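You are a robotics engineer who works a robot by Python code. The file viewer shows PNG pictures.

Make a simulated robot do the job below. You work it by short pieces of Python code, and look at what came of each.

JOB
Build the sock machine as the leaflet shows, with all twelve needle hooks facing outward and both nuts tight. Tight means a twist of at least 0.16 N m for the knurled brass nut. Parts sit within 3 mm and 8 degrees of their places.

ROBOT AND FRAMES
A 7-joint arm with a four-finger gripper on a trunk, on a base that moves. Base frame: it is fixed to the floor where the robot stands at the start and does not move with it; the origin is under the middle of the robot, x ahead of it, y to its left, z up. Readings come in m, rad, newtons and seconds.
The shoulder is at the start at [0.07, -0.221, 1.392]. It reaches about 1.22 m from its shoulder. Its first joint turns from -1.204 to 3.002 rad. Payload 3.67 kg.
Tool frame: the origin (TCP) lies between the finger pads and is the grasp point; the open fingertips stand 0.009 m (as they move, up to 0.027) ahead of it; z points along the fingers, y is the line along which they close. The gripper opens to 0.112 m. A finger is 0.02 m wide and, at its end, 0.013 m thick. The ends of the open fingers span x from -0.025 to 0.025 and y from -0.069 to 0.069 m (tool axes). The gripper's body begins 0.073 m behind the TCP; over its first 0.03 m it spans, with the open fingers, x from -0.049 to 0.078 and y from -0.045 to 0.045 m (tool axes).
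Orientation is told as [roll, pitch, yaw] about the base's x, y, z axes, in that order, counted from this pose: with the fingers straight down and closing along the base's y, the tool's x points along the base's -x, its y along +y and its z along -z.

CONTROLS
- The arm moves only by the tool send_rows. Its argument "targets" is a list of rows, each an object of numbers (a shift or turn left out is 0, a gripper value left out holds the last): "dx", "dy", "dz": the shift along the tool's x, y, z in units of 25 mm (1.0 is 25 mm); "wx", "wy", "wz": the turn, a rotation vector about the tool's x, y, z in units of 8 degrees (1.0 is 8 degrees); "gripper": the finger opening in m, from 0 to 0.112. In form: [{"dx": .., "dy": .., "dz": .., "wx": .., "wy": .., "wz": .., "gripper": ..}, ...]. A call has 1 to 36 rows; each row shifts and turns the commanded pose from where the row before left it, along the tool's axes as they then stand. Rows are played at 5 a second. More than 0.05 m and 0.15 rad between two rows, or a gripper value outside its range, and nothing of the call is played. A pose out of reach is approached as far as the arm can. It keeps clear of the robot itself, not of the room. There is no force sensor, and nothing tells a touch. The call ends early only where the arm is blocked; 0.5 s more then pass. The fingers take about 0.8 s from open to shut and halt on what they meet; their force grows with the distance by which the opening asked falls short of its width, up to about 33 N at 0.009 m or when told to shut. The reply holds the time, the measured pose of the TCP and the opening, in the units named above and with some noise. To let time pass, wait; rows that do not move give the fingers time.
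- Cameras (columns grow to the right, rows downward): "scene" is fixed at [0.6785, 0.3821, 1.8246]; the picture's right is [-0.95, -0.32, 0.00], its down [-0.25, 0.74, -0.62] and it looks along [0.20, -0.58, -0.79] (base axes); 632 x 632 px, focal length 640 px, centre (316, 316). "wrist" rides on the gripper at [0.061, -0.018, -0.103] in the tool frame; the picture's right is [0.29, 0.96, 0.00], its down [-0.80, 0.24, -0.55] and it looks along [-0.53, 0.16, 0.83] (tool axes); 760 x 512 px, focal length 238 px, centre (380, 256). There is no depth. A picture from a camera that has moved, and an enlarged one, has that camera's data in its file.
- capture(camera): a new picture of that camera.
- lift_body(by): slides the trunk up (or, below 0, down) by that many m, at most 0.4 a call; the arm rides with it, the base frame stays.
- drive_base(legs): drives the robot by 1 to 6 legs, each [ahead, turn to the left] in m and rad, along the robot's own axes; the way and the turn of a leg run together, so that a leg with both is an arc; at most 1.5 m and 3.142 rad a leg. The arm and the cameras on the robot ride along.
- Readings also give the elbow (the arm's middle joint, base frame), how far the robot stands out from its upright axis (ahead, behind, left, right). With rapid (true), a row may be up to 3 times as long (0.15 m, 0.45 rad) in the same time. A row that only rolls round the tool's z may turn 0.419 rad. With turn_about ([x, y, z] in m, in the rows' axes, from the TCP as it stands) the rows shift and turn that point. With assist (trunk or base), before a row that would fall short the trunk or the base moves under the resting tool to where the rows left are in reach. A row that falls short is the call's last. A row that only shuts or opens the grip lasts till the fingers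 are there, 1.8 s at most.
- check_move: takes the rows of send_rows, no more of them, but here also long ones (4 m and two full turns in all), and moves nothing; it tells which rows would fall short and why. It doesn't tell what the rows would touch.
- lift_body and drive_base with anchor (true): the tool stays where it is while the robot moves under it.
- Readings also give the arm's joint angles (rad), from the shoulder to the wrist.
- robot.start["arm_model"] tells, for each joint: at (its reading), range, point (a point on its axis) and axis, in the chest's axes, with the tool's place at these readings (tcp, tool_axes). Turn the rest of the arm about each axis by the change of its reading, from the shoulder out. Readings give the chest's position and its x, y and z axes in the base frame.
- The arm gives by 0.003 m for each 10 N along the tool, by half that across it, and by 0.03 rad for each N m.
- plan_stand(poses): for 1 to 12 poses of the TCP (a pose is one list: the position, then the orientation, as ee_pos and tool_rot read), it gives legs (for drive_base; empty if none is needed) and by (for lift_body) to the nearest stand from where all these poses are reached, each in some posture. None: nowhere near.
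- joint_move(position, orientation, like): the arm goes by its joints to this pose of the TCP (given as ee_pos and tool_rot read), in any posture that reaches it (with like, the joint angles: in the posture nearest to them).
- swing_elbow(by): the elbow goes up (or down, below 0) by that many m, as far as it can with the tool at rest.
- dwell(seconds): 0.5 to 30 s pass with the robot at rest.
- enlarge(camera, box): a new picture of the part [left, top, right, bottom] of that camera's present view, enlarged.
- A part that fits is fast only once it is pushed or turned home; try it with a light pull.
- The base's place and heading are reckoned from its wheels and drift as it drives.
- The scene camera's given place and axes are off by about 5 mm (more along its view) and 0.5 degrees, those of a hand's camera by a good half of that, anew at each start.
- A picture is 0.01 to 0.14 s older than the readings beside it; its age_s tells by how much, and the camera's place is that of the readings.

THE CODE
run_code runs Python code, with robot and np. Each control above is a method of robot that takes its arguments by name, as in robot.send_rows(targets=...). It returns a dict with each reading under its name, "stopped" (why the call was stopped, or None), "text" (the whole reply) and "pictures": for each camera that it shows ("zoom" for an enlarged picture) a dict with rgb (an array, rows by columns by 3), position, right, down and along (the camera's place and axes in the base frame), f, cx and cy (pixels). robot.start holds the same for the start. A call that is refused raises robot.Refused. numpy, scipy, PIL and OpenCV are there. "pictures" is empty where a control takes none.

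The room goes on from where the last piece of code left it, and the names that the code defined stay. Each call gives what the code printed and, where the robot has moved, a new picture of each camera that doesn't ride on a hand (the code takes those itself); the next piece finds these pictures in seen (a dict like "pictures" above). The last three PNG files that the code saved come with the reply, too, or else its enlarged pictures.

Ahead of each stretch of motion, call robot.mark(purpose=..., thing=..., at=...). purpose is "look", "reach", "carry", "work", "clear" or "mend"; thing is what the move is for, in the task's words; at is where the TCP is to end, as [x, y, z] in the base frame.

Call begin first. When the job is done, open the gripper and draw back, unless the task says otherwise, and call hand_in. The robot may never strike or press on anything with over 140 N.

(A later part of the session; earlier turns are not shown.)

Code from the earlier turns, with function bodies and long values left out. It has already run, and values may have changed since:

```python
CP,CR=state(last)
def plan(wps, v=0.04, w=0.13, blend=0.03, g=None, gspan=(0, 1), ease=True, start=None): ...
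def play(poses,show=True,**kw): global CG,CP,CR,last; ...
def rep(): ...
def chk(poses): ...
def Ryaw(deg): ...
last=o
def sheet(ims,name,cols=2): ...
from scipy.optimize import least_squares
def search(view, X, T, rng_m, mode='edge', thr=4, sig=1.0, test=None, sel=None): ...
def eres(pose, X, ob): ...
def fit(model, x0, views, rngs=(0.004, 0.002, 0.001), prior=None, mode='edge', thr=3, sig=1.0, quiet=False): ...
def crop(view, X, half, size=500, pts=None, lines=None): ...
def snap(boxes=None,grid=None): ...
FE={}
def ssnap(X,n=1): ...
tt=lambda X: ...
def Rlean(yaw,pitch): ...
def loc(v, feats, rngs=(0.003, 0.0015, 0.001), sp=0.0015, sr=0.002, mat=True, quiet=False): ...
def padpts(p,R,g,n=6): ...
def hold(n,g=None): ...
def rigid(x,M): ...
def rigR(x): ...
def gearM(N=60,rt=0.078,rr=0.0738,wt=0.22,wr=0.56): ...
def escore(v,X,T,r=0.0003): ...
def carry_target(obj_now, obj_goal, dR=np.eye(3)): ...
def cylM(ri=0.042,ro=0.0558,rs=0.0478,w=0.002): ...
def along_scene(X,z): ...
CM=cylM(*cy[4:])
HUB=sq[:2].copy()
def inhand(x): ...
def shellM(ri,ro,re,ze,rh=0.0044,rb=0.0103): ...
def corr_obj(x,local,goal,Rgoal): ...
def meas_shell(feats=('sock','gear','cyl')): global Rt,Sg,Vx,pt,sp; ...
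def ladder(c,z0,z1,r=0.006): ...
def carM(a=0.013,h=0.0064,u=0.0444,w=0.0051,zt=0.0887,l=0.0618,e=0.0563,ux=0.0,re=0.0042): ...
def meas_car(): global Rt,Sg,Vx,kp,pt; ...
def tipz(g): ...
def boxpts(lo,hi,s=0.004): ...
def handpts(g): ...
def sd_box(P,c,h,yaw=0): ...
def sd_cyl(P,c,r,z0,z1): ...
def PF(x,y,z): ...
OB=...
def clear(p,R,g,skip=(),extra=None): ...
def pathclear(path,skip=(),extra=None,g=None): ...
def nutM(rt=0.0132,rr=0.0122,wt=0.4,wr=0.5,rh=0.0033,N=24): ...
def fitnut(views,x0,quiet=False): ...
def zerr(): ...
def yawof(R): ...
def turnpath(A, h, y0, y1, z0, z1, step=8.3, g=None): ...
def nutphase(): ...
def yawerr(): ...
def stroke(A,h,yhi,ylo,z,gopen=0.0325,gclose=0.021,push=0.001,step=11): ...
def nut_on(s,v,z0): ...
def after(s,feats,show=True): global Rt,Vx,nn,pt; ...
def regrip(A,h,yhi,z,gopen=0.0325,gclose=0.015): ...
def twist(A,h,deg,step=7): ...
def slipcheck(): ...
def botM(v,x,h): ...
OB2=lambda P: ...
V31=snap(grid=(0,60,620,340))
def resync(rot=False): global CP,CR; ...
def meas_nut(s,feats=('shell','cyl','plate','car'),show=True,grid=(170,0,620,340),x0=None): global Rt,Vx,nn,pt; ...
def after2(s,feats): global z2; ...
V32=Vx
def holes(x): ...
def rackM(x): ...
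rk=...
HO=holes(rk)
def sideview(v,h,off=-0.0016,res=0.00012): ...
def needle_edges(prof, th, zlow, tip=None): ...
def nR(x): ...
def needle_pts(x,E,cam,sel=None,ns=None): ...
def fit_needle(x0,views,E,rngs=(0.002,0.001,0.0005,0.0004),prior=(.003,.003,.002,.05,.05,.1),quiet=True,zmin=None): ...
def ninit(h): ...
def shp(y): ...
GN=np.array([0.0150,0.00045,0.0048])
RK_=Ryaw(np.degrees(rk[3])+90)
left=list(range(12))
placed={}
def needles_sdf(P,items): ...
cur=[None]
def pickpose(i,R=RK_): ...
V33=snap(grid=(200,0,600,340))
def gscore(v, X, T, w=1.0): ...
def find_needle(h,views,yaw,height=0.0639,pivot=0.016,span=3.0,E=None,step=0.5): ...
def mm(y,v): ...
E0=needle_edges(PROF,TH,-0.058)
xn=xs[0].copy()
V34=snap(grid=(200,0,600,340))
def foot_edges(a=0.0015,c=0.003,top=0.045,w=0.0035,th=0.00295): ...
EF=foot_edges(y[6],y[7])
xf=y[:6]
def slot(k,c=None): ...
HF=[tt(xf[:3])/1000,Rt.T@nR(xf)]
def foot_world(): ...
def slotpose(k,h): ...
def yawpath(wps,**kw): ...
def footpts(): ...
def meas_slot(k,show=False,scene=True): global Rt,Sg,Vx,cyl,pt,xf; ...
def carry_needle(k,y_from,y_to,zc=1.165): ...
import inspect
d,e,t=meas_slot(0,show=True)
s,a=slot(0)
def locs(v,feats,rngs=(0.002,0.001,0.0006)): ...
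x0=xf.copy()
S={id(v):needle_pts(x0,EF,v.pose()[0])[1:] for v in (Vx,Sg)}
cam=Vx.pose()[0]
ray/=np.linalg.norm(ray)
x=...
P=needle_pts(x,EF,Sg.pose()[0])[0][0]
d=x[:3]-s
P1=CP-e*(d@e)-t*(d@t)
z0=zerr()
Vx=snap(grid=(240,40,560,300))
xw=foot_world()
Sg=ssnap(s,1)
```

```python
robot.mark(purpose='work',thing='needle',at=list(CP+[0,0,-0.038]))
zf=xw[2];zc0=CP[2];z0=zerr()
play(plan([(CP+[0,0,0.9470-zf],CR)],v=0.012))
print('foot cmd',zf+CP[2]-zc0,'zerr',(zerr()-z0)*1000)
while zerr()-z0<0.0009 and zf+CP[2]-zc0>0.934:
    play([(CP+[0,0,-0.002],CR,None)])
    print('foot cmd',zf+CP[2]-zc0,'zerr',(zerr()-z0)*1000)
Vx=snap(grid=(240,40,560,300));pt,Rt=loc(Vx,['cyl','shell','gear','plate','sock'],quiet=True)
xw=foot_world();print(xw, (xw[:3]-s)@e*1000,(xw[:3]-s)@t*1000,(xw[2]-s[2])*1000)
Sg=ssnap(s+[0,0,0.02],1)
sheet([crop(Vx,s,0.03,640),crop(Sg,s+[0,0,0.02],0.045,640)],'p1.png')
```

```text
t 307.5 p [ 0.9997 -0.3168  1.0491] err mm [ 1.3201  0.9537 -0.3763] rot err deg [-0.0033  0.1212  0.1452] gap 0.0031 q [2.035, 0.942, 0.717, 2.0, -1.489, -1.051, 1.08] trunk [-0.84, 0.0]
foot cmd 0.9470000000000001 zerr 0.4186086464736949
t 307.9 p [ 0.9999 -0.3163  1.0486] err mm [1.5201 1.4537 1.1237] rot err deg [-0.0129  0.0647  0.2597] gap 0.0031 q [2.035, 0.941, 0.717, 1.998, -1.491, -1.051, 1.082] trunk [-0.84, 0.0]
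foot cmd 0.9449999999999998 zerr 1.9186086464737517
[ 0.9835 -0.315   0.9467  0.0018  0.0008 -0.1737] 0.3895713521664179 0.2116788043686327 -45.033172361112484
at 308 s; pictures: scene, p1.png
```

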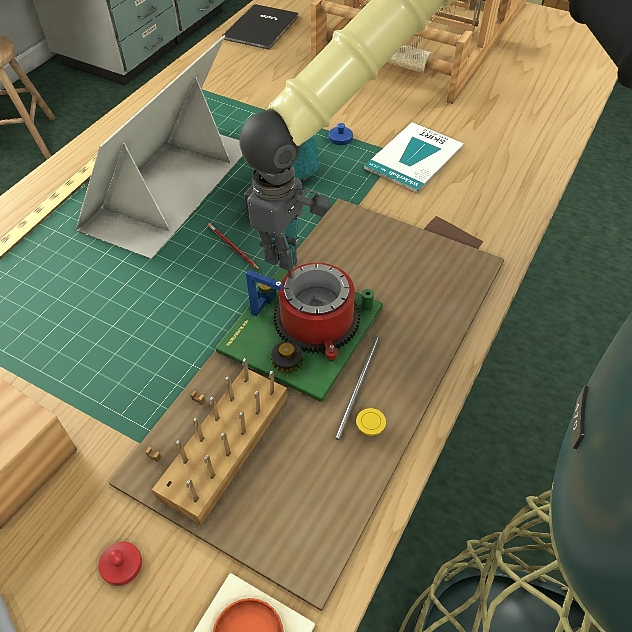

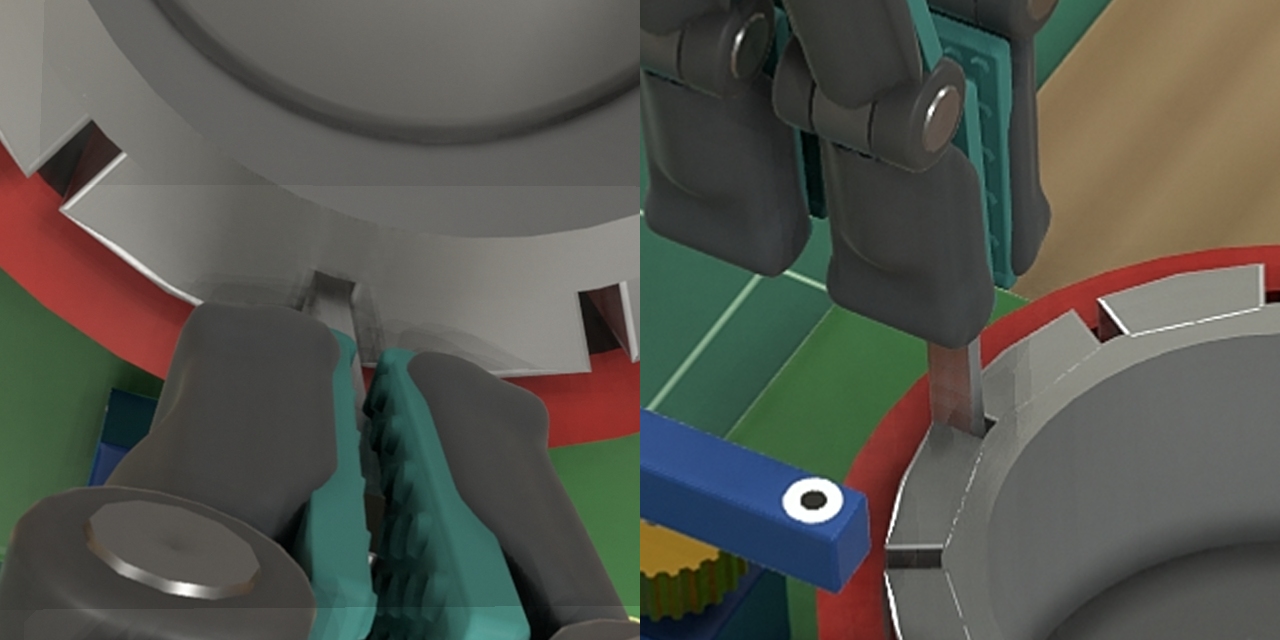

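```python
import os,glob
print(os.getcwd(),[(f,os.path.getsize(f)) for f in sorted(glob.glob('*.png'))])
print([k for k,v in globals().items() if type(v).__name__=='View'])
```

```text
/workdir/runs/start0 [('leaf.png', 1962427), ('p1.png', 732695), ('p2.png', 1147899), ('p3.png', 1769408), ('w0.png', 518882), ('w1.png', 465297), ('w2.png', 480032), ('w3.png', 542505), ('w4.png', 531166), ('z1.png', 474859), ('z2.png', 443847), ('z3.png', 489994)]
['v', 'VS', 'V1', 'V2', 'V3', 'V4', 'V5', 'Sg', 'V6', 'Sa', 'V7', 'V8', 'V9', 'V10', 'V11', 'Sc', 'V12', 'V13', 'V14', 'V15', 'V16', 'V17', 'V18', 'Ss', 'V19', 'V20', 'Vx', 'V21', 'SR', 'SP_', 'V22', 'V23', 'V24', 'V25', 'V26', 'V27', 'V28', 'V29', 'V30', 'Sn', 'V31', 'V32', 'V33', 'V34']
at 308 s; pictures: none, as the robot has not moved
```

View /workdir/runs/start0/leaf.png

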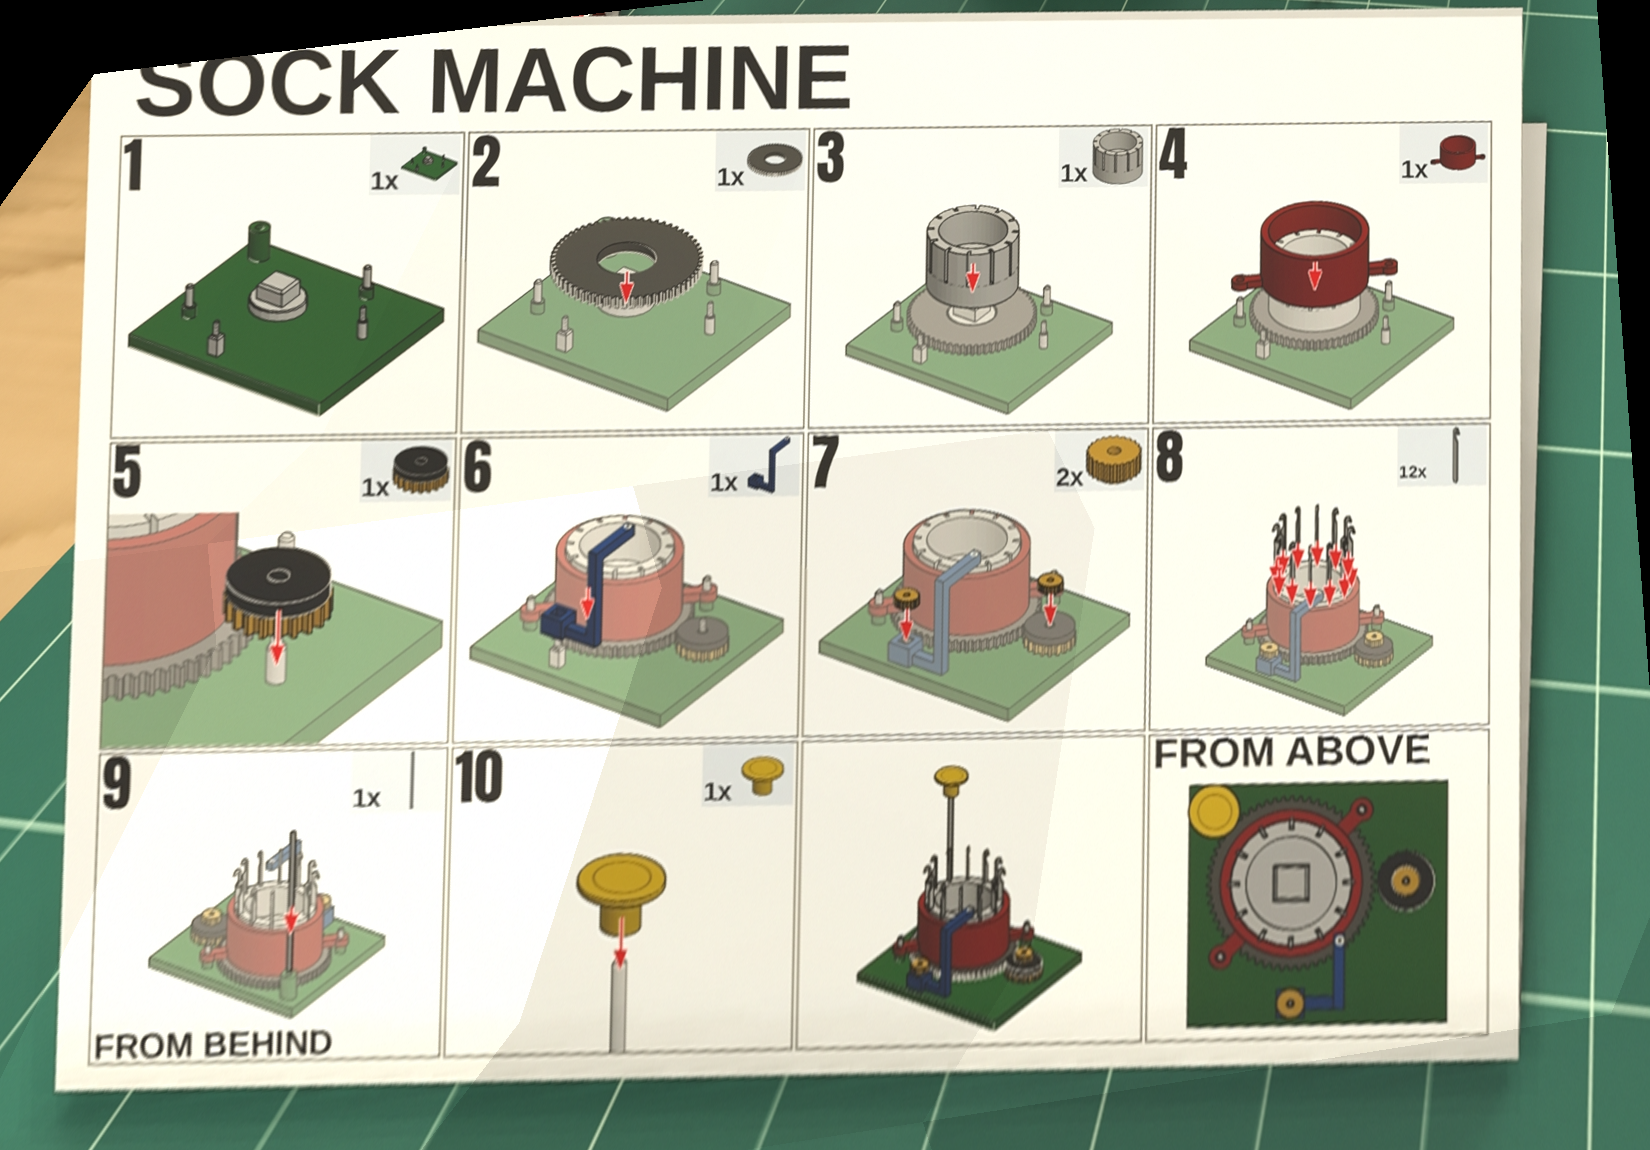

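```python
placed[0]=(np.array([*slot(0)[0][:2],0.995]),slot(0)[1])
ZB=0.9467
def reach_path(i,y_from,y_to=None,Rp=None,zc=1.10):
    Rp=RK_ if Rp is None else Rp
    y_to=yawof(Rp) if y_to is None else y_to
    Pk=pickpose(i,Rp);H=Pk+[0,0,0.034]
    P0=CP.copy();A=np.array([P0[0],P0[1],zc]);f=lambda u:Ryaw(y_from+(y_to-y_from)*u)
    B=np.array([H[0],H[1],1.075]);M1=A*0.6+B*0.4;M1[2]=zc+0.005;M2=A*0.25+B*0.75;M2[2]=zc-0.005
    wps=[(np.array([P0[0],P0[1],1.082]),CR),(A*0.9+B*0.1+[0,0,0.008],f(0.06)),(M1,f(0.4)),(M2,f(0.75)),(B,Rp),(H,Rp)]
    return plan(wps,v=0.042,w=0.14,blend=0.02,g=0.016,gspan=(0.4,1))
print(yawof(RK_),yawof(CR))
print(OB.keys() if isinstance(OB,dict) else OB)
print([(q['f'],q['cx'],q['cy']) for q in V31.raw], len(V32.raw),len(V33.raw),len(V34.raw))
path=reach_path(10,-10.25)
print(len(path));chk(path)
for p_,R_,g_ in path: print(np.round(p_,3),round(yawof(R_),1),g_)
print(pathclear(path,g=0.016))
```

```text
79.72185853153657 -9.65593027404896
dict_keys(['board', 'plate', 'shell', 'gear', 'pins', 'sock', 'pinion', 'carrier', 'rack', 'needles', 'nutP', 'nutC', 'placed'])
[(237.5, 380.0, 256.0), (1430.7, 2288.9, 1180.6), (1430.7, 2288.9, 789.1), (1430.7, 2288.9, 397.6), (1430.7, 2288.9, 6.0), (1430.7, 1699.2, 1180.6), (1430.7, 1699.2, 789.1), (1430.7, 1699.2, 397.6), (1430.7, 1699.2, 6.0), (1430.7, 1102.8, 1180.6), (1430.7, 1102.8, 789.1), (1430.7, 1102.8, 397.6), (1430.7, 1102.8, 6.0), (1430.7, 506.5, 1180.6), (1430.7, 506.5, 789.1), (1430.7, 506.5, 397.6), (1430.7, 506.5, 6.0), (1430.7, -89.8, 1180.6), (1430.7, -89.8, 789.1), (1430.7, -89.8, 397.6), (1430.7, -89.8, 6.0), (1430.7, -686.2, 1180.6), (1430.7, -686.2, 789.1), (1430.7, -686.2, 397.6), (1430.7, -686.2, 6.0)] 13 21 21
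15
15 every row is in reach
[ 0.998 -0.317  1.07 ] -9.7 None
[ 1.    -0.295  1.097] -6.5 None
[ 1.003 -0.264  1.105] 0.1 None
[ 1.005 -0.236  1.105] 7.8 None
[ 1.007 -0.208  1.105] 15.6 None
[ 1.01  -0.179  1.105] 23.4 0.016
[ 1.012 -0.149  1.103] 31.2 0.016
[ 1.015 -0.118  1.101] 38.9 0.016
[ 1.018 -0.086  1.098] 46.7 0.016
[ 1.02  -0.055  1.096] 54.5 0.016
[ 1.023 -0.023  1.091] 62.3 0.016
[1.025 0.009 1.084] 70.0 0.016
[1.028 0.039 1.075] 77.8 0.016
[1.029 0.048 1.044] 79.7 0.016
[1.029 0.048 1.026] 79.7 0.016
min clearance mm 5.2 placed row 0 of 15
None
at 308 s; pictures: scene
```

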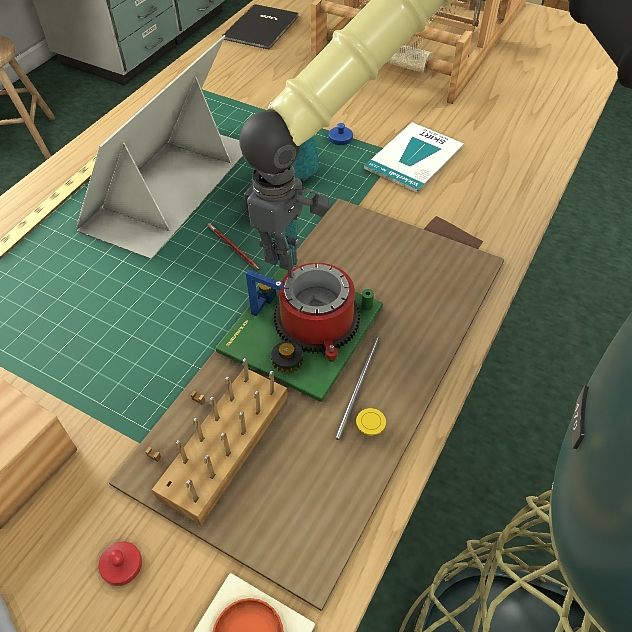

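```python
def reach_path(i,y_from,y_to=None,Rp=None,zc=1.105):
    Rp=RK_ if Rp is None else Rp
    y_to=yawof(Rp) if y_to is None else y_to
    Pk=pickpose(i,Rp);H=Pk+[0,0,0.034]
    P0=CP.copy();A=np.array([P0[0],P0[1],zc]);f=lambda u:Ryaw(y_from+(y_to-y_from)*u)
    B=np.array([H[0],H[1],1.07]);M1=A*0.6+B*0.4;M1[2]=zc;M2=A*0.25+B*0.75;M2[2]=zc-0.01
    U=np.array([P0[0],P0[1],1.088])
    pre=[(P0+[0,0,0.0015],CR,0.010),(P0+[0,0,0.002],CR,None),(P0+[0,0,0.016],CR,None),(U,CR,None)]
    M0=A*0.9+B*0.1;M0[2]=zc
    wps=[(M0,f(0.1)),(M1,f(0.4)),(M2,f(0.75)),(B,Rp),(H,Rp)]
    return pre+plan(wps,v=0.042,w=0.14,blend=0.02,g=0.016,gspan=(0.3,1),start=(U,CR))
def look_needle(i,show=True):
    global pt,Rt,Vn,xn
    Vn=snap(grid=(200,20,600,330));pt,Rt=loc(Vn,['rack'],sp=0.002,rngs=(0.003,0.002,0.001,0.0006),quiet=not show)
    xn=find_needle(HO[i],[Vn],rk[3]+np.pi/2)
    X,T=needle_pts(xn,E0,Vn.pose()[0])[0];ob=search(Vn,X,T,0.0003,sig=0.8);ni=int((np.abs(eres(Vn.pose(),X,ob))<1).sum())
    print('needle',i,'top in tool',tt(xn[:3]),'off hole mm',(xn[:2]-HO[i][:2])*1000,'z',round(xn[2],4),'tilt',np.degrees(xn[3:5]),'yaw',round(np.degrees(xn[5]),1),'inl',ni,len(X))
    return X
path=reach_path(10,-10.25);chk(path);pathclear(path[3:],g=0.016)
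robot.mark(purpose='clear',thing='needle',at=list(path[3][0]))
play(path[:2],show=False)
robot.mark(purpose='reach',thing='needle',at=list(pickpose(10)))
play(path[2:])
X=look_needle(10)
Sg=ssnap(slot(0)[0]+[0,0,0.02],1)
sheet([crop(Vn,xn[:3]-[0,0,0.02],0.04,640,pts=X),crop(Sg,slot(0)[0]+[0,0,0.025],0.05,640)],'p1.png')
```

```text
18 every row is in reach
min clearance mm 11.7 needles row 14 of 15
t 312.2 p [1.0288 0.0492 1.0247] err mm [ 0.1168  1.2297 -1.3   ] rot err deg [-0.1794 -0.0257 -0.0233] gap 0.0162 q [1.803, 0.318, 0.995, 1.799, -1.449, -1.042, -0.009] trunk [-0.84, 0.0]
loc d [ 0.2452 -2.0756 -0.7322 -1.1454  0.4262  0.2759] [('rack', 56, 77)] mat 23 0.21
tool [1.0293 0.0473 1.0245] minus cmd mm [ 0.5728 -0.7084 -1.5154] rot deg [-0.1578 -0.0619  0.065 ]
needle 10 top in tool [13.1778  0.7505 37.4797] off hole mm [0.0361 0.1278] z 0.987 tilt [-0.2796 -0.1459] yaw 79.6 inl 67 105
at 312 s; pictures: scene, p1.png
```

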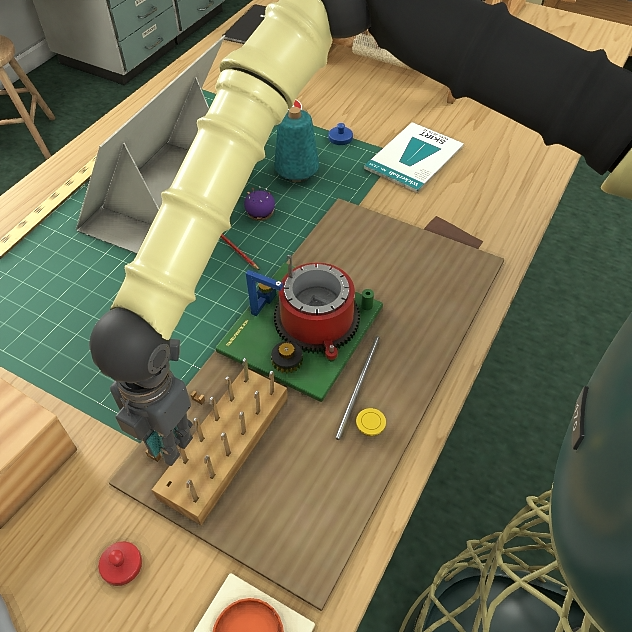

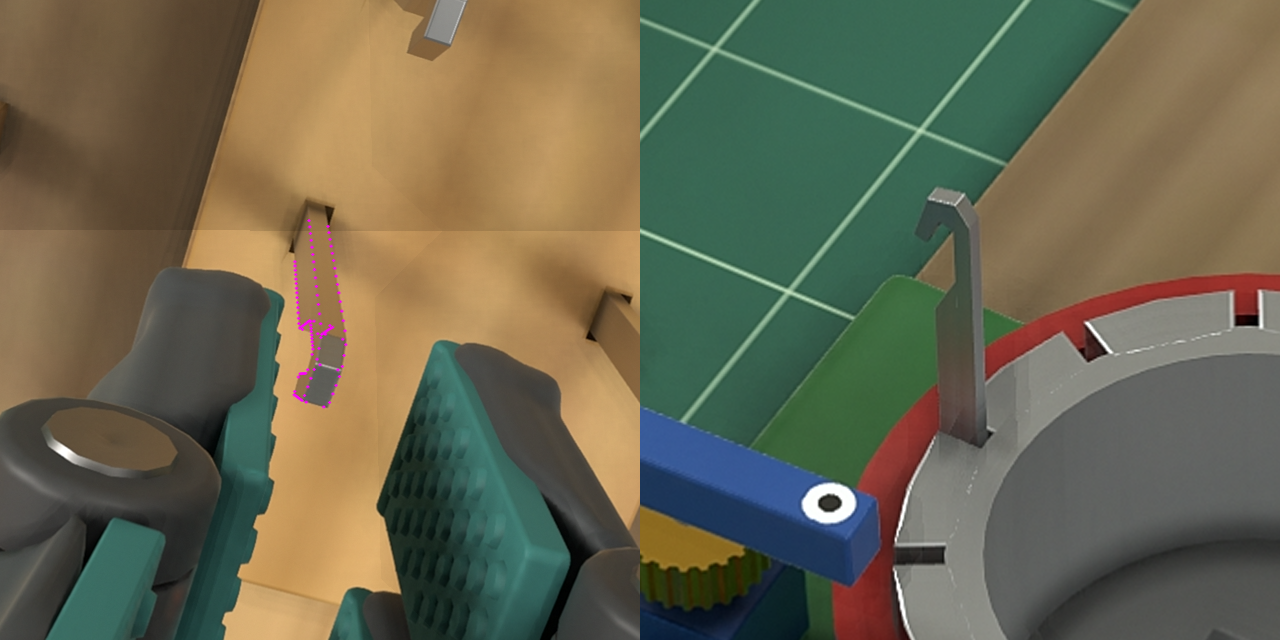

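```python
HF0=[HF[0].copy(),HF[1].copy()]
def grip_needle(i):
    global pt,Rt,Vg,HF
    d=tt(xn[:3])/1000-GN;P1=CP+Rt@d;cur[0]=i
    assert np.linalg.norm(d[:2])<0.006 and 0.025<d[2]<0.042,d
    robot.mark(purpose='reach',thing='needle',at=list(P1))
    mid=P1+[0,0,0.020]
    play([(mid,CR,None),(P1+[0,0,0.006],CR,None),(P1,CR,None)],show=False)
    Vg=snap(grid=(200,20,600,330));pt,Rt=loc(Vg,['rack'],sp=0.002,rngs=(0.003,0.002,0.001,0.0006),quiet=True)
    top=tt(xn[:3]);print('top in tool before closing',top)
    if abs(top[1]-GN[1]*1000)>0.9:
        play([(CP+Rt@np.array([0,top[1]/1000-GN[1],0]),CR,None)],show=False)
    play(hold(1,0.0)+hold(1))
    Vg=snap(grid=(200,20,600,330));pt,Rt=loc(Vg,['rack'],sp=0.002,rngs=(0.003,0.002,0.001,0.0006),quiet=True)
    top=tt(xn[:3])/1000;up=Rt.T@nR(xn)[:,2]      # needle's up axis in the tool
    foot=top-up*0.0961;foot[1]=HF0[0][1]
    z=np.array([up[0],HF0[1][1,2],up[2]]);z/=np.linalg.norm(z)
    u=Rt.T@nR(xn)[:,0];u=np.array([np.sign(u[0]),np.sign(u[0])*0.0104,0]);u-=z*(u@z);u/=np.linalg.norm(u)
    HF=[foot,np.stack([u,np.cross(z,u),z],1)]
    print('top',top*1000,'HF',HF[0]*1000,'up',z,'gap',last['gripper_gap'] if 'gripper_gap' in last else [ (k_,v_) for k_,v_ in last.items() if 'grip' in k_ or 'open' in k_])
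    left.remove(i);cur[0]=None
grip_needle(10)
path=carry_needle(11,79.7,-40.2);chk(path);pathclear(path[4:],extra=footpts(),g=0.003)
for p_,R_,g_ in path: print(np.round(p_,3),round(yawof(R_),1),g_)
sheet([crop(Vg,HO[10]+[0,0,0.02],0.04,640)],'p1.png',1)
```

```text
top in tool before closing [15.5302  0.5907  4.9091]
t 313.9 p [1.028  0.0508 0.9926] err mm [-0.7459  1.0731 -0.7154] rot err deg [-0.0564  0.0102 -0.0234] gap 0.0034 q [1.756, 0.302, 0.977, 1.773, -1.489, -1.016, 0.003] trunk [-0.84, 0.0]
top [15.1145  0.8271  4.8469] HF [ 15.3286   0.6671 100.9464] up [-0.0022 -0.0026 -1.    ] gap []
25 every row is in reach
min clearance mm 4.7 shell row 20 of 21
[1.029 0.05  1.015] 79.7 None
[1.029 0.05  1.055] 79.7 None
[1.029 0.05  1.095] 79.7 None
[1.028 0.042 1.121] 77.8 None
[1.025 0.018 1.134] 70.1 None
[ 1.022 -0.008  1.141] 62.5 None
[ 1.019 -0.033  1.149] 54.9 None
[ 1.017 -0.058  1.156] 47.3 None
[ 1.014 -0.084  1.162] 39.6 None
[ 1.011 -0.109  1.165] 32.0 None
[ 1.008 -0.135  1.165] 24.4 None
[ 1.005 -0.16   1.165] 16.7 None
[ 1.002 -0.186  1.165] 9.1 None
[ 1.    -0.211  1.165] 1.5 None
[ 0.997 -0.237  1.165] -6.2 None
[ 0.994 -0.262  1.165] -13.8 None
[ 0.991 -0.288  1.165] -21.4 None
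[ 0.988 -0.314  1.165] -29.0 None
[ 0.985 -0.34   1.163] -36.7 None
[ 0.984 -0.35   1.141] -39.7 None
[ 0.984 -0.35   1.135] -39.7 None
[ 0.984 -0.35   1.124] -39.7 None
[ 0.984 -0.35   1.113] -39.7 None
[ 0.984 -0.35   1.103] -39.7 None
[ 0.984 -0.35   1.098] -39.7 None
at 314 s; pictures: scene, p1.png
```

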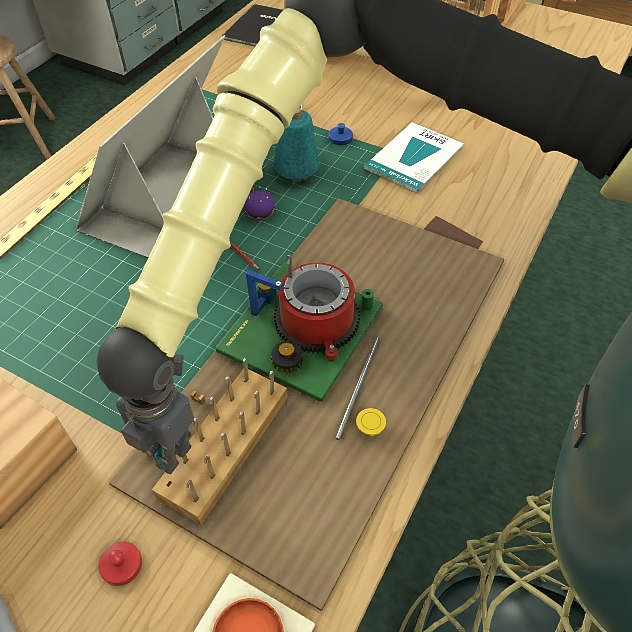

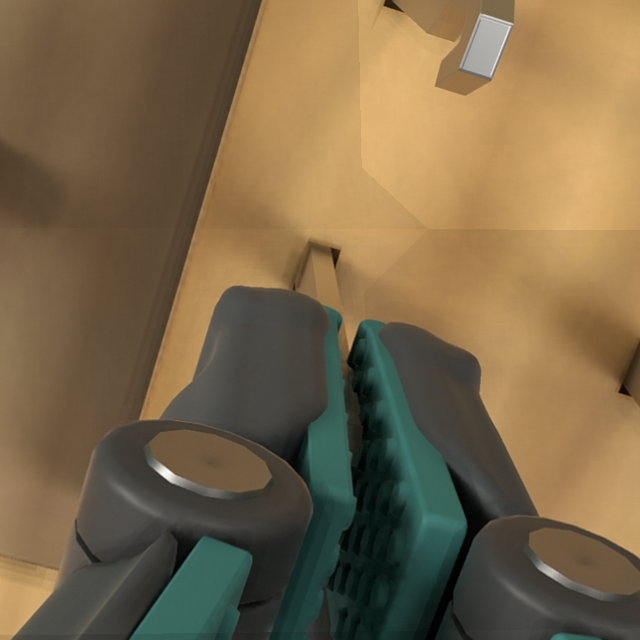

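```python
robot.mark(purpose='carry',thing='needle',at=list(path[-1][0]))
play(path)
d,e,t=meas_slot(11,show=True)
```

```text
t 319.9 p [ 0.9855 -0.3489  1.0971] err mm [ 1.5208  0.9362 -0.5956] rot err deg [-0.1634 -0.071   0.2325] gap 0.0034 q [2.178, 1.011, 0.648, 2.046, -1.457, -1.098, 1.55] trunk [-0.84, 0.0]
slot 11: radial 1.09 tangential 0.63 height 3.5 | yaw 0.23 tilt [-0.0625 -0.0816] | foot shift [-0.1168  0.1196  0.0067] inl 40/55 | cyl [-0.0054 -0.0122] 0.15
at 320 s; pictures: scene, p1.png
```

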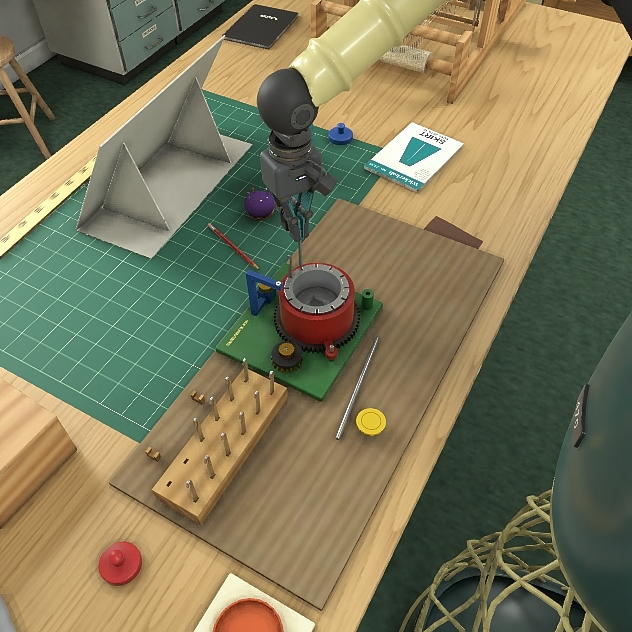

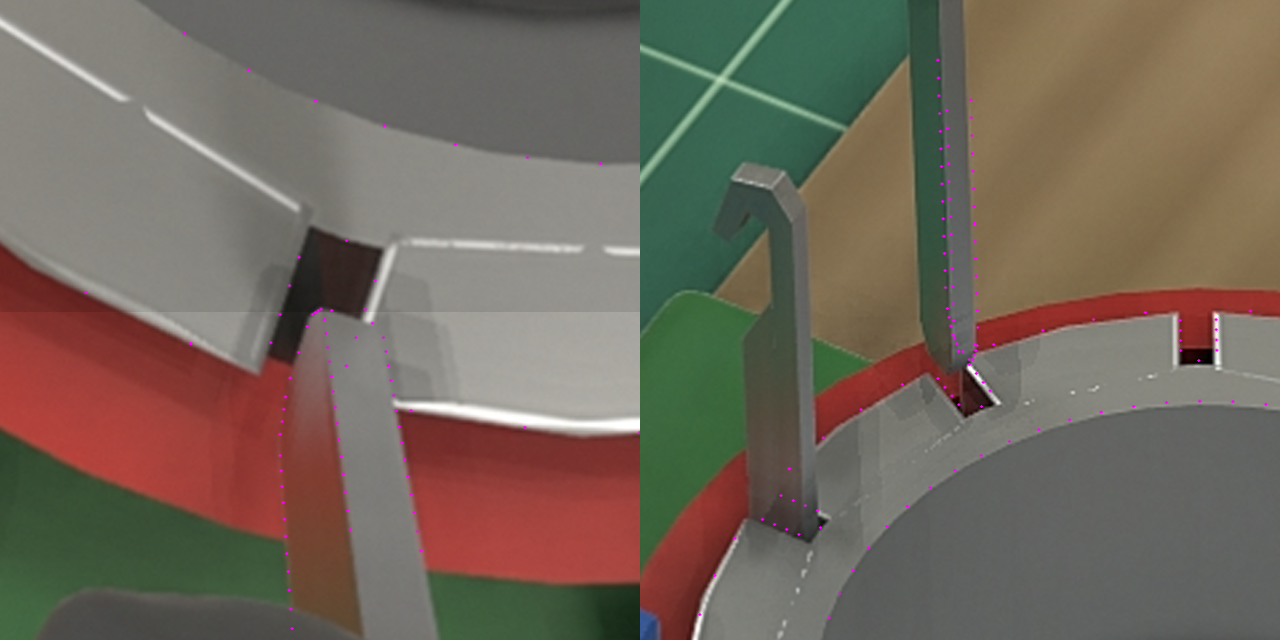

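```python
def insert(k,d,e,t):
    global pt,Rt,Vx
    s=slot(k)[0];h=d[2];P1=CP-e*(d@e)-t*(d@t);z0=zerr();zc0=CP[2]
    robot.mark(purpose='carry',thing='needle',at=list(P1+[0,0,-h-0.045]))
    play([(P1+[0,0,-0.2*h],CR,None),(P1+[0,0,-h],CR,None),(P1+[0,0,-h-0.004],CR,None)],show=False)
    lag=zerr()-z0
    Vx=snap(grid=(240,40,560,300));pt,Rt=loc(Vx,['cyl','shell','gear','plate','sock'],quiet=True);xw=foot_world();dd=xw[:3]-s
    print(f'mouth: lag {lag*1000:.2f} radial {dd@e*1000:.2f} tang {dd@t*1000:.2f} height {dd[2]*1000:.2f}')
    if lag>0.0015 or dd[2]>-0.0022: return False
    zf=xw[2];zc0=CP[2];z0=zerr()
    robot.mark(purpose='work',thing='needle',at=list(CP+[0,0,ZB-zf]))
    play(plan([(CP+[0,0,ZB+0.001-zf],CR)],v=0.013)+[(CP+[0,0,ZB-0.002-zf],CR,None)],show=False)
    lag=zerr()-z0
    Vx=snap(grid=(240,40,560,300));pt,Rt=loc(Vx,['cyl','shell','gear','plate','sock'],quiet=True);xw=foot_world();dd=xw[:3]-s
    print(f'floor: lag {lag*1000:.2f} radial {dd@e*1000:.2f} tang {dd@t*1000:.2f} foot z {xw[2]:.4f}')
    ok=abs(xw[2]-ZB)<0.0012 and lag>0.0006
    if ok: placed[k]=(np.array([*s[:2],0.995]),slot(k)[1])
    return ok
ok=insert(11,d,e,t);print(ok)
def go_next(i,y_from,y_to=None,Rp=None):
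    path=reach_path(i,y_from,y_to,Rp);chk(path);pathclear(path[3:],g=0.016)
    robot.mark(purpose='clear',thing='needle',at=list(path[3][0]))
    play(path[:2],show=False)
    robot.mark(purpose='reach',thing='needle',at=list(pickpose(i,RK_ if Rp is None else Rp)))
    play(path[2:])
    X=look_needle(i)
    Sg=ssnap(np.array([*HUB[:2],1.01]),2)
    sheet([crop(Vn,xn[:3]-[0,0,0.02],0.04,640,pts=X),crop(Sg,np.array([*HUB[:2],1.01]),0.085,640)],'p1.png')
if ok: go_next(9,-40.)
```

```text
mouth: lag 0.57 radial -0.48 tang 0.64 height -3.61
floor: lag 1.50 radial -0.34 tang 0.43 foot z 0.9467
True
21 every row is in reach
min clearance mm 11.7 needles row 17 of 18
t 328.2 p [1.0212 0.0068 1.0256] err mm [ 0.0006  0.1001 -0.4   ] rot err deg [-0.2616  0.1637  0.0909] gap 0.0161 q [1.827, 0.384, 0.955, 1.855, -1.461, -1.018, -0.031] trunk [-0.84, 0.0]
loc d [-0.5357 -2.6658 -0.9275 -0.3757  0.4764  0.76  ] [('rack', 60, 75)] mat 61 0.24
tool [1.0228 0.0045 1.0247] minus cmd mm [ 1.5676 -2.2473 -1.2862] rot deg [-0.1599  0.1401  0.1951]
needle 9 top in tool [12.2567  1.7996 37.0167] off hole mm [ 0.0577 -0.3276] z 0.9877 tilt [0.2139 0.0133] yaw 79.9 inl 78 105
at 328 s; pictures: scene, p1.png
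```

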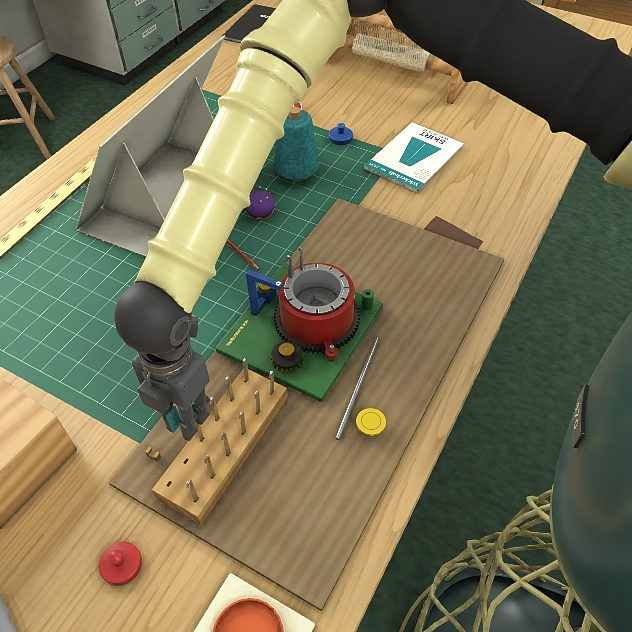

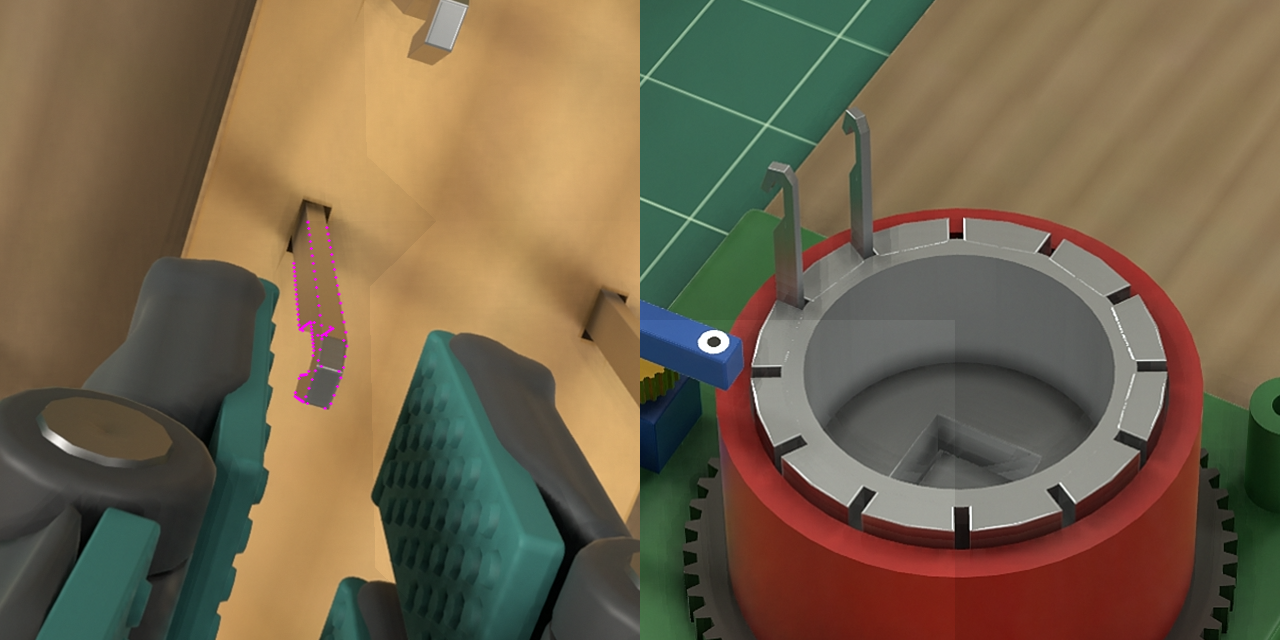

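```python
print([j['range'] for j in robot.start['arm_model']['joints']] if 'joints' in robot.start['arm_model'] else robot.start['arm_model'])
def go_slot(k,y_from,y_to):
    global d,e,t
    path=carry_needle(k,y_from,y_to);chk(path);pathclear(path[4:-4],extra=footpts(),g=0.003)
    robot.mark(purpose='carry',thing='needle',at=list(path[-1][0]))
    play(path)
    d,e,t=meas_slot(k,show=True);HF[0]=tt(xf[:3])/1000
grip_needle(9)
chk(carry_needle(9,79.7,-100.2))
print(last['text'][:600])
```

```text
{'at': [2.6049, 0.29391, -0.86882, 2.12825, 0.49742, -0.50196, -1.32715], 'range': [[-1.15192, 2.96706], [-0.40143, 2.56563], [-2.56563, 2.56563], [0.03491, 2.51327], [-2.86234, 2.86234], [-2.00713, 2.00713], [-3.00197, 3.00197]], 'point': [[0.0698, -0.1354, 0.0002], [0.0698, -0.2207, 0.0002], [0.1461, -0.2659, 0.1286], [0.3403, -0.3979, 0.4091], [0.3819, -0.4928, 0.2899], [0.4198, -0.6454, 0.0039], [0.4199, -0.6454, -0.0511]], 'axis': [[0.0, -1.0, 0.0005], [0.8595, -0.0003, -0.5111], [0.4892, -0.2893, 0.8228], [0.752, 0.6178, -0.2298], [0.1162, -0.4674, -0.8763], [-0.9704, -0.2413, 0.0], [0.0001, -0.0006, -1.0]], 'slides': [False, False, False, False, False, False, False], 'tcp': [0.4199, -0.6455, -0.2176], 'tool_axes': [[-1.0, -0.0001, -0.0001], [-0.0001, 1.0, -0.0006], [0.0001, -0.0006, -1.0]]}
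top in tool before closing [15.8554  0.6956  4.9567]
t 330.0 p [1.0204 0.0092 0.9918] err mm [ 0.1277 -0.3471 -1.9774] rot err deg [-0.2616  0.1637  0.0909] gap 0.0033 q [1.791, 0.367, 0.935, 1.836, -1.496, -0.99, -0.016] trunk [-0.84, 0.0]
top [15.0513 -0.1181  4.6038] HF [ 14.4503   0.6671 100.7019] up [ 0.0063 -0.0026 -1.    ] gap []
32 every row is in reach
time_s: 330.0
ee_pos: [1.0204, 0.0092, 0.9918]
tool_rot: [0.002, 0.005, 1.393]
finger_gap: 0.0033
joint angles: [1.791, 0.367, 0.935, 1.836, -1.496, -0.99, -0.016]
elbow: [0.9086, -0.3796, 1.4749]
joints allow a turn about the tool's z of: [2.967, -2.967]
trunk travel left (down, up): [-0.84, 0.0]
robot x, y, heading: [0.3486, 0.0029, 0.001]
stands out: [0.724, 0.28, 0.3, 0.469]
chest position: [0.3503, 0.0019, 1.3899]
chest axes: [[1.0, -0.0008, -0.0002], [0.0008, 1.0, 0.0003], [0.0002, -0.0003, 1.0]]
at 330 s; pictures: scene, 1932_zoom.png, 1933_zoom.png, 1934_zoom.png
```

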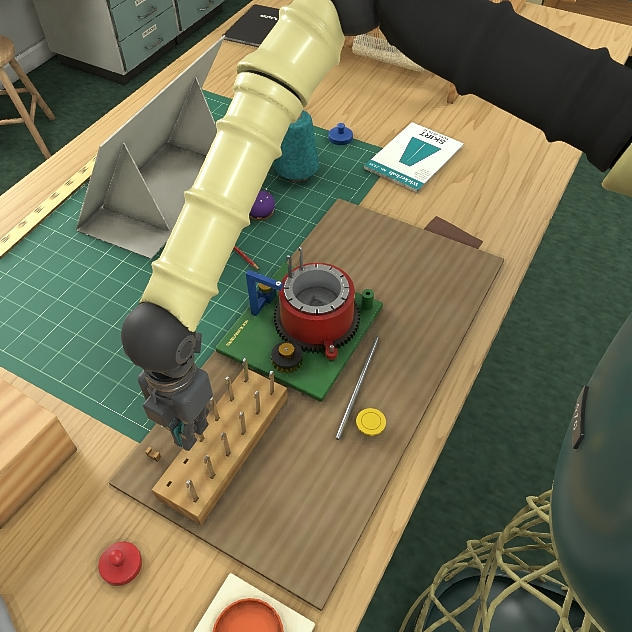

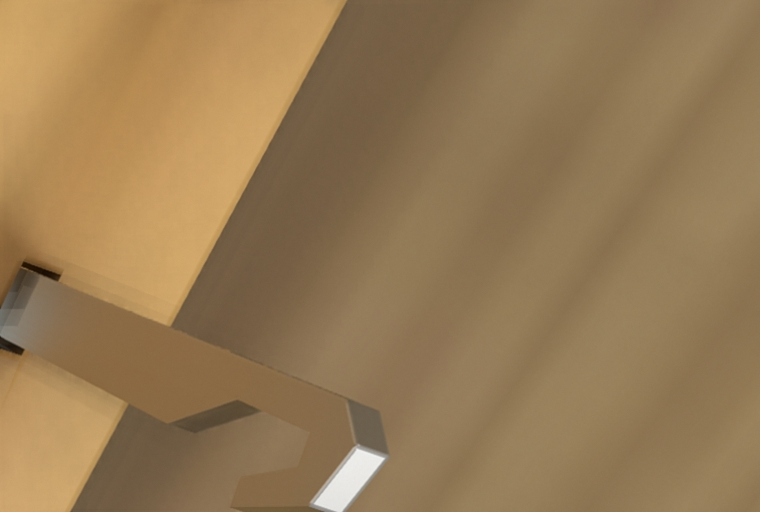

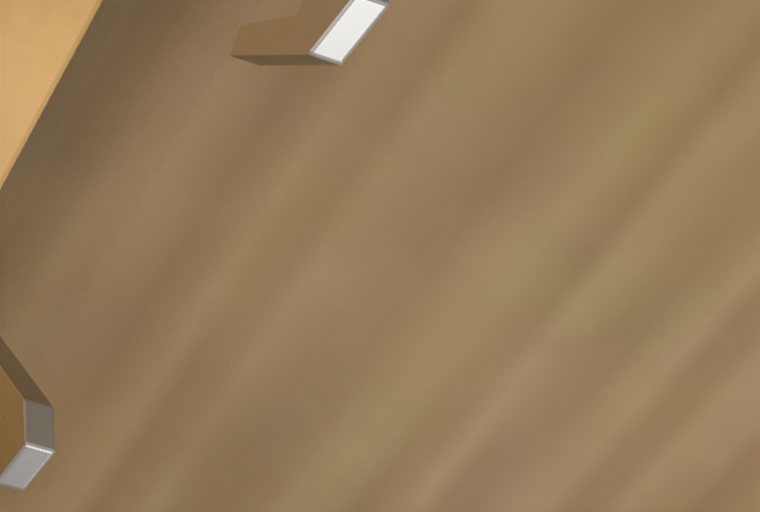

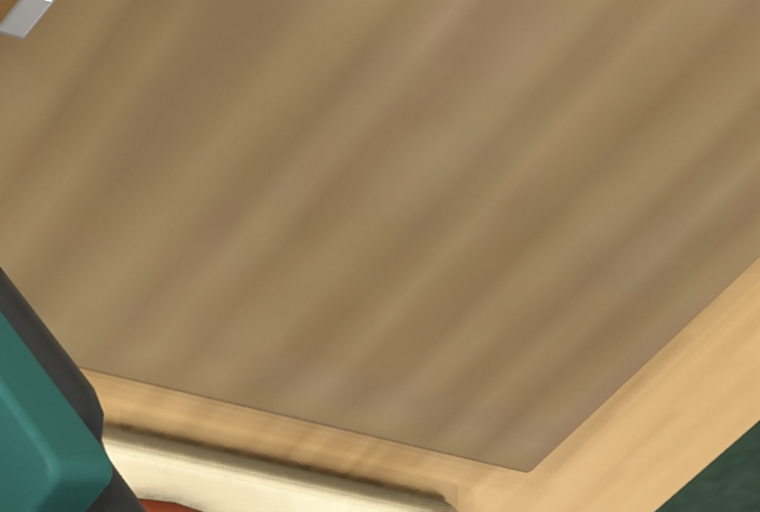

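```python
for k_,y_ in [(8,-130.2),(8,229.8),(7,199.8),(7,-160.2)]:
    p_=carry_needle(k_,79.7,y_);p_=p_+[(p_[-1][0]-[0,0,0.025],p_[-1][1],None),(p_[-1][0]-[0,0,0.05],p_[-1][1],None)]
    p_=p_[::-1][::2][::-1] if len(p_)>36 else p_
    print(k_,y_);chk(p_)
go_slot(10,79.7,-70.2)
```

```text
8 -130.2
19 every row is in reach
8 229.8
30 would fall short: row 23 (row 23: joint 7 at its end (1 is at the shoulder); short by 0.022 m and 0.07 rad; another posture of the arm reaches the last pose; with assist the robot looks for a place from which the rows are in reach)
7 199.8
27 every row is in reach
7 -160.2
21 every row is in reach
28 every row is in reach
min clearance mm 22.7 placed row 18 of 20
t 336.2 p [ 0.956  -0.372   1.0974] err mm [ 1.0166 -1.9422  0.0836] rot err deg [0.1056 0.0033 0.2668] gap 0.0033 q [2.279, 1.052, 0.527, 2.098, -1.457, -1.065, 2.047] trunk [-0.84, 0.0]
slot 10: radial 0.49 tangential 1.03 height 3.7 | yaw 0.23 tilt [ 0.3653 -0.1032] | foot shift [-0.5839 -0.0076  0.0044] inl 42/55 | cyl [0.0096 0.0109] 0.14
at 336 s; pictures: scene, p1.png
```

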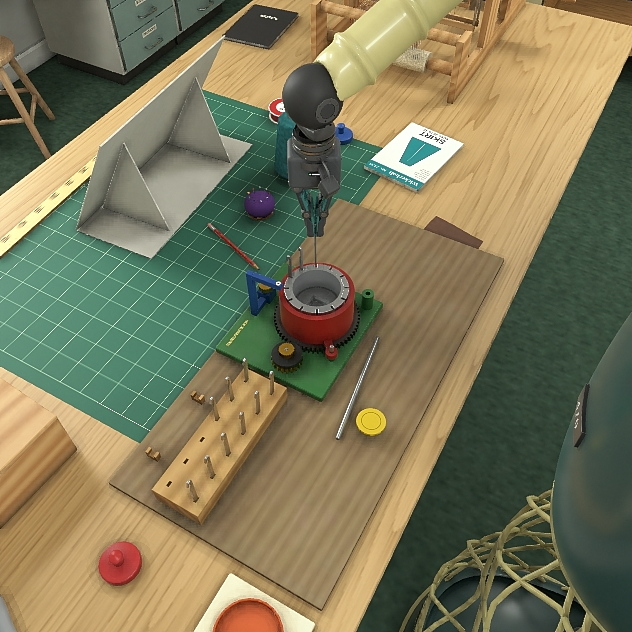

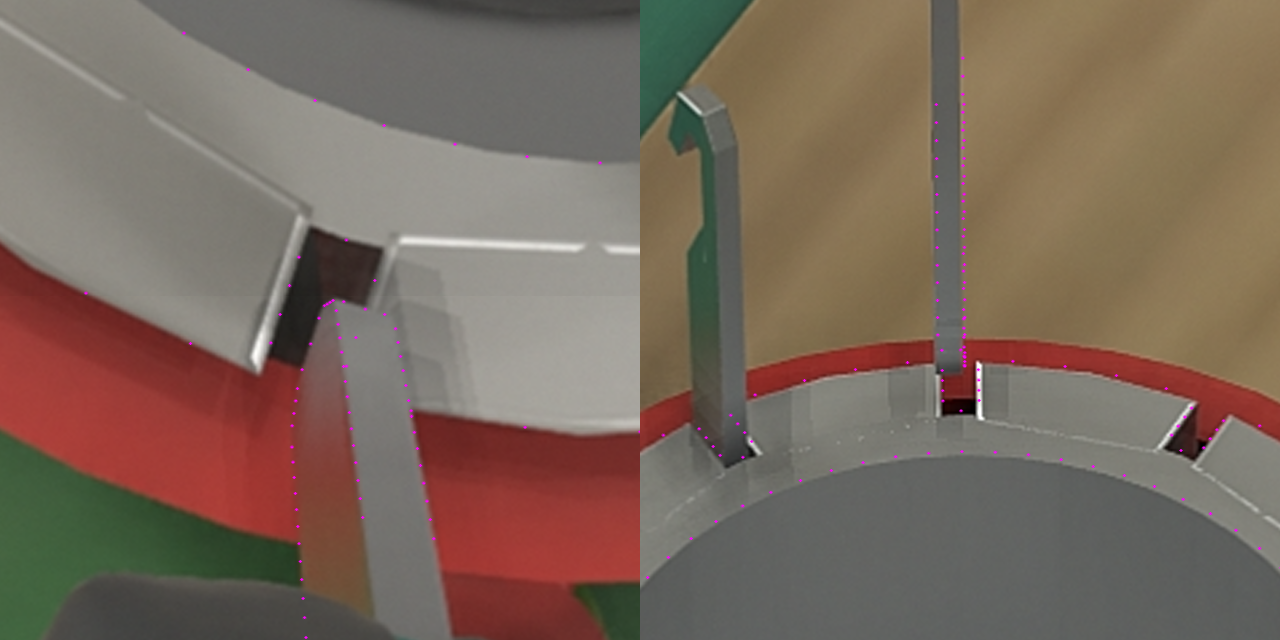

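```python
def footnow(k):
    global pt,Rt,Vx
    Vx=snap(grid=(240,40,560,300));pt,Rt=loc(Vx,['cyl','shell','gear','plate','sock'],quiet=True);xw=foot_world()
    return xw[:3]-slot(k)[0]
def insert(k,d,e,t):
    s=slot(k)[0];z0=zerr()
    robot.mark(purpose='carry',thing='needle',at=list(CP-d+[0,0,-0.045]))
    for it in range(3):
        if abs(d@t)<0.00038 and abs(d@e)<0.0013: break
        dz=max(d[2]-0.0015,0)
        play([(CP-e*(d@e)-t*(d@t)-[0,0,dz],CR,None)],show=False);d=footnow(k)
        print(f'  centred: radial {d@e*1000:.2f} tang {d@t*1000:.2f} height {d[2]*1000:.2f}')
    h=d[2];P1=CP-e*(d@e)*0.7-t*(d@t)*0.5;z0=zerr()
    play([(P1+[0,0,-h-0.0005],CR,None),(P1+[0,0,-h-0.0045],CR,None)],show=False)
    lag=zerr()-z0;dd=footnow(k)
    print(f'mouth: lag {lag*1000:.2f} radial {dd@e*1000:.2f} tang {dd@t*1000:.2f} height {dd[2]*1000:.2f}')
    if lag>0.0016 or dd[2]>-0.0025: return False
    zf=s[2]+dd[2];z0=zerr();P1=CP-e*(dd@e)*0.7-t*(dd@t)*0.7
    robot.mark(purpose='work',thing='needle',at=list(P1+[0,0,ZB-zf]))
    play(plan([(P1+[0,0,ZB+0.001-zf],CR)],v=0.013)+[(P1+[0,0,ZB-0.002-zf],CR,None)],show=False)
    lag=zerr()-z0;dd=footnow(k)
    print(f'floor: lag {lag*1000:.2f} radial {dd@e*1000:.2f} tang {dd@t*1000:.2f} foot z {s[2]+dd[2]:.4f}')
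    ok=abs(s[2]+dd[2]-ZB)<0.0012 and lag>0.0006
    if ok: placed[k]=(np.array([*s[:2],0.995]),slot(k)[1])
    return ok
ok=insert(10,d,e,t);print(ok)
if ok: go_next(8,-70.)
```

```text
centred: radial 0.34 tang 0.44 height 1.94
  centred: radial 0.20 tang 0.36 height 1.51
mouth: lag -1.69 radial -0.75 tang 0.58 height -5.01
floor: lag 2.70 radial -1.11 tang 0.40 foot z 0.9473
True
25 every row is in reach
min clearance mm 11.7 needles row 21 of 22
t 345.7 p [ 1.0127 -0.0349  1.0244] err mm [-1.0155 -0.3295 -1.6   ] rot err deg [-0.1128  0.0204  0.0912] gap 0.0161 q [1.869, 0.442, 0.897, 1.911, -1.468, -0.981, -0.049] trunk [-0.84, 0.0]
loc d [-0.3963 -1.6418 -1.2606  0.1053 -1.3845  0.775 ] [('rack', 69, 93)] mat 107 0.18
tool [ 1.0138 -0.0356  1.0249] minus cmd mm [ 0.0536 -1.007  -1.0518] rot deg [-0.0809  0.0077  0.1773]
needle 8 top in tool [13.2501  0.2952 37.5699] off hole mm [-0.0679 -0.2776] z 0.9874 tilt [ 0.0756 -0.0407] yaw 79.8 inl 74 105
at 346 s; pictures: scene, p1.png
```

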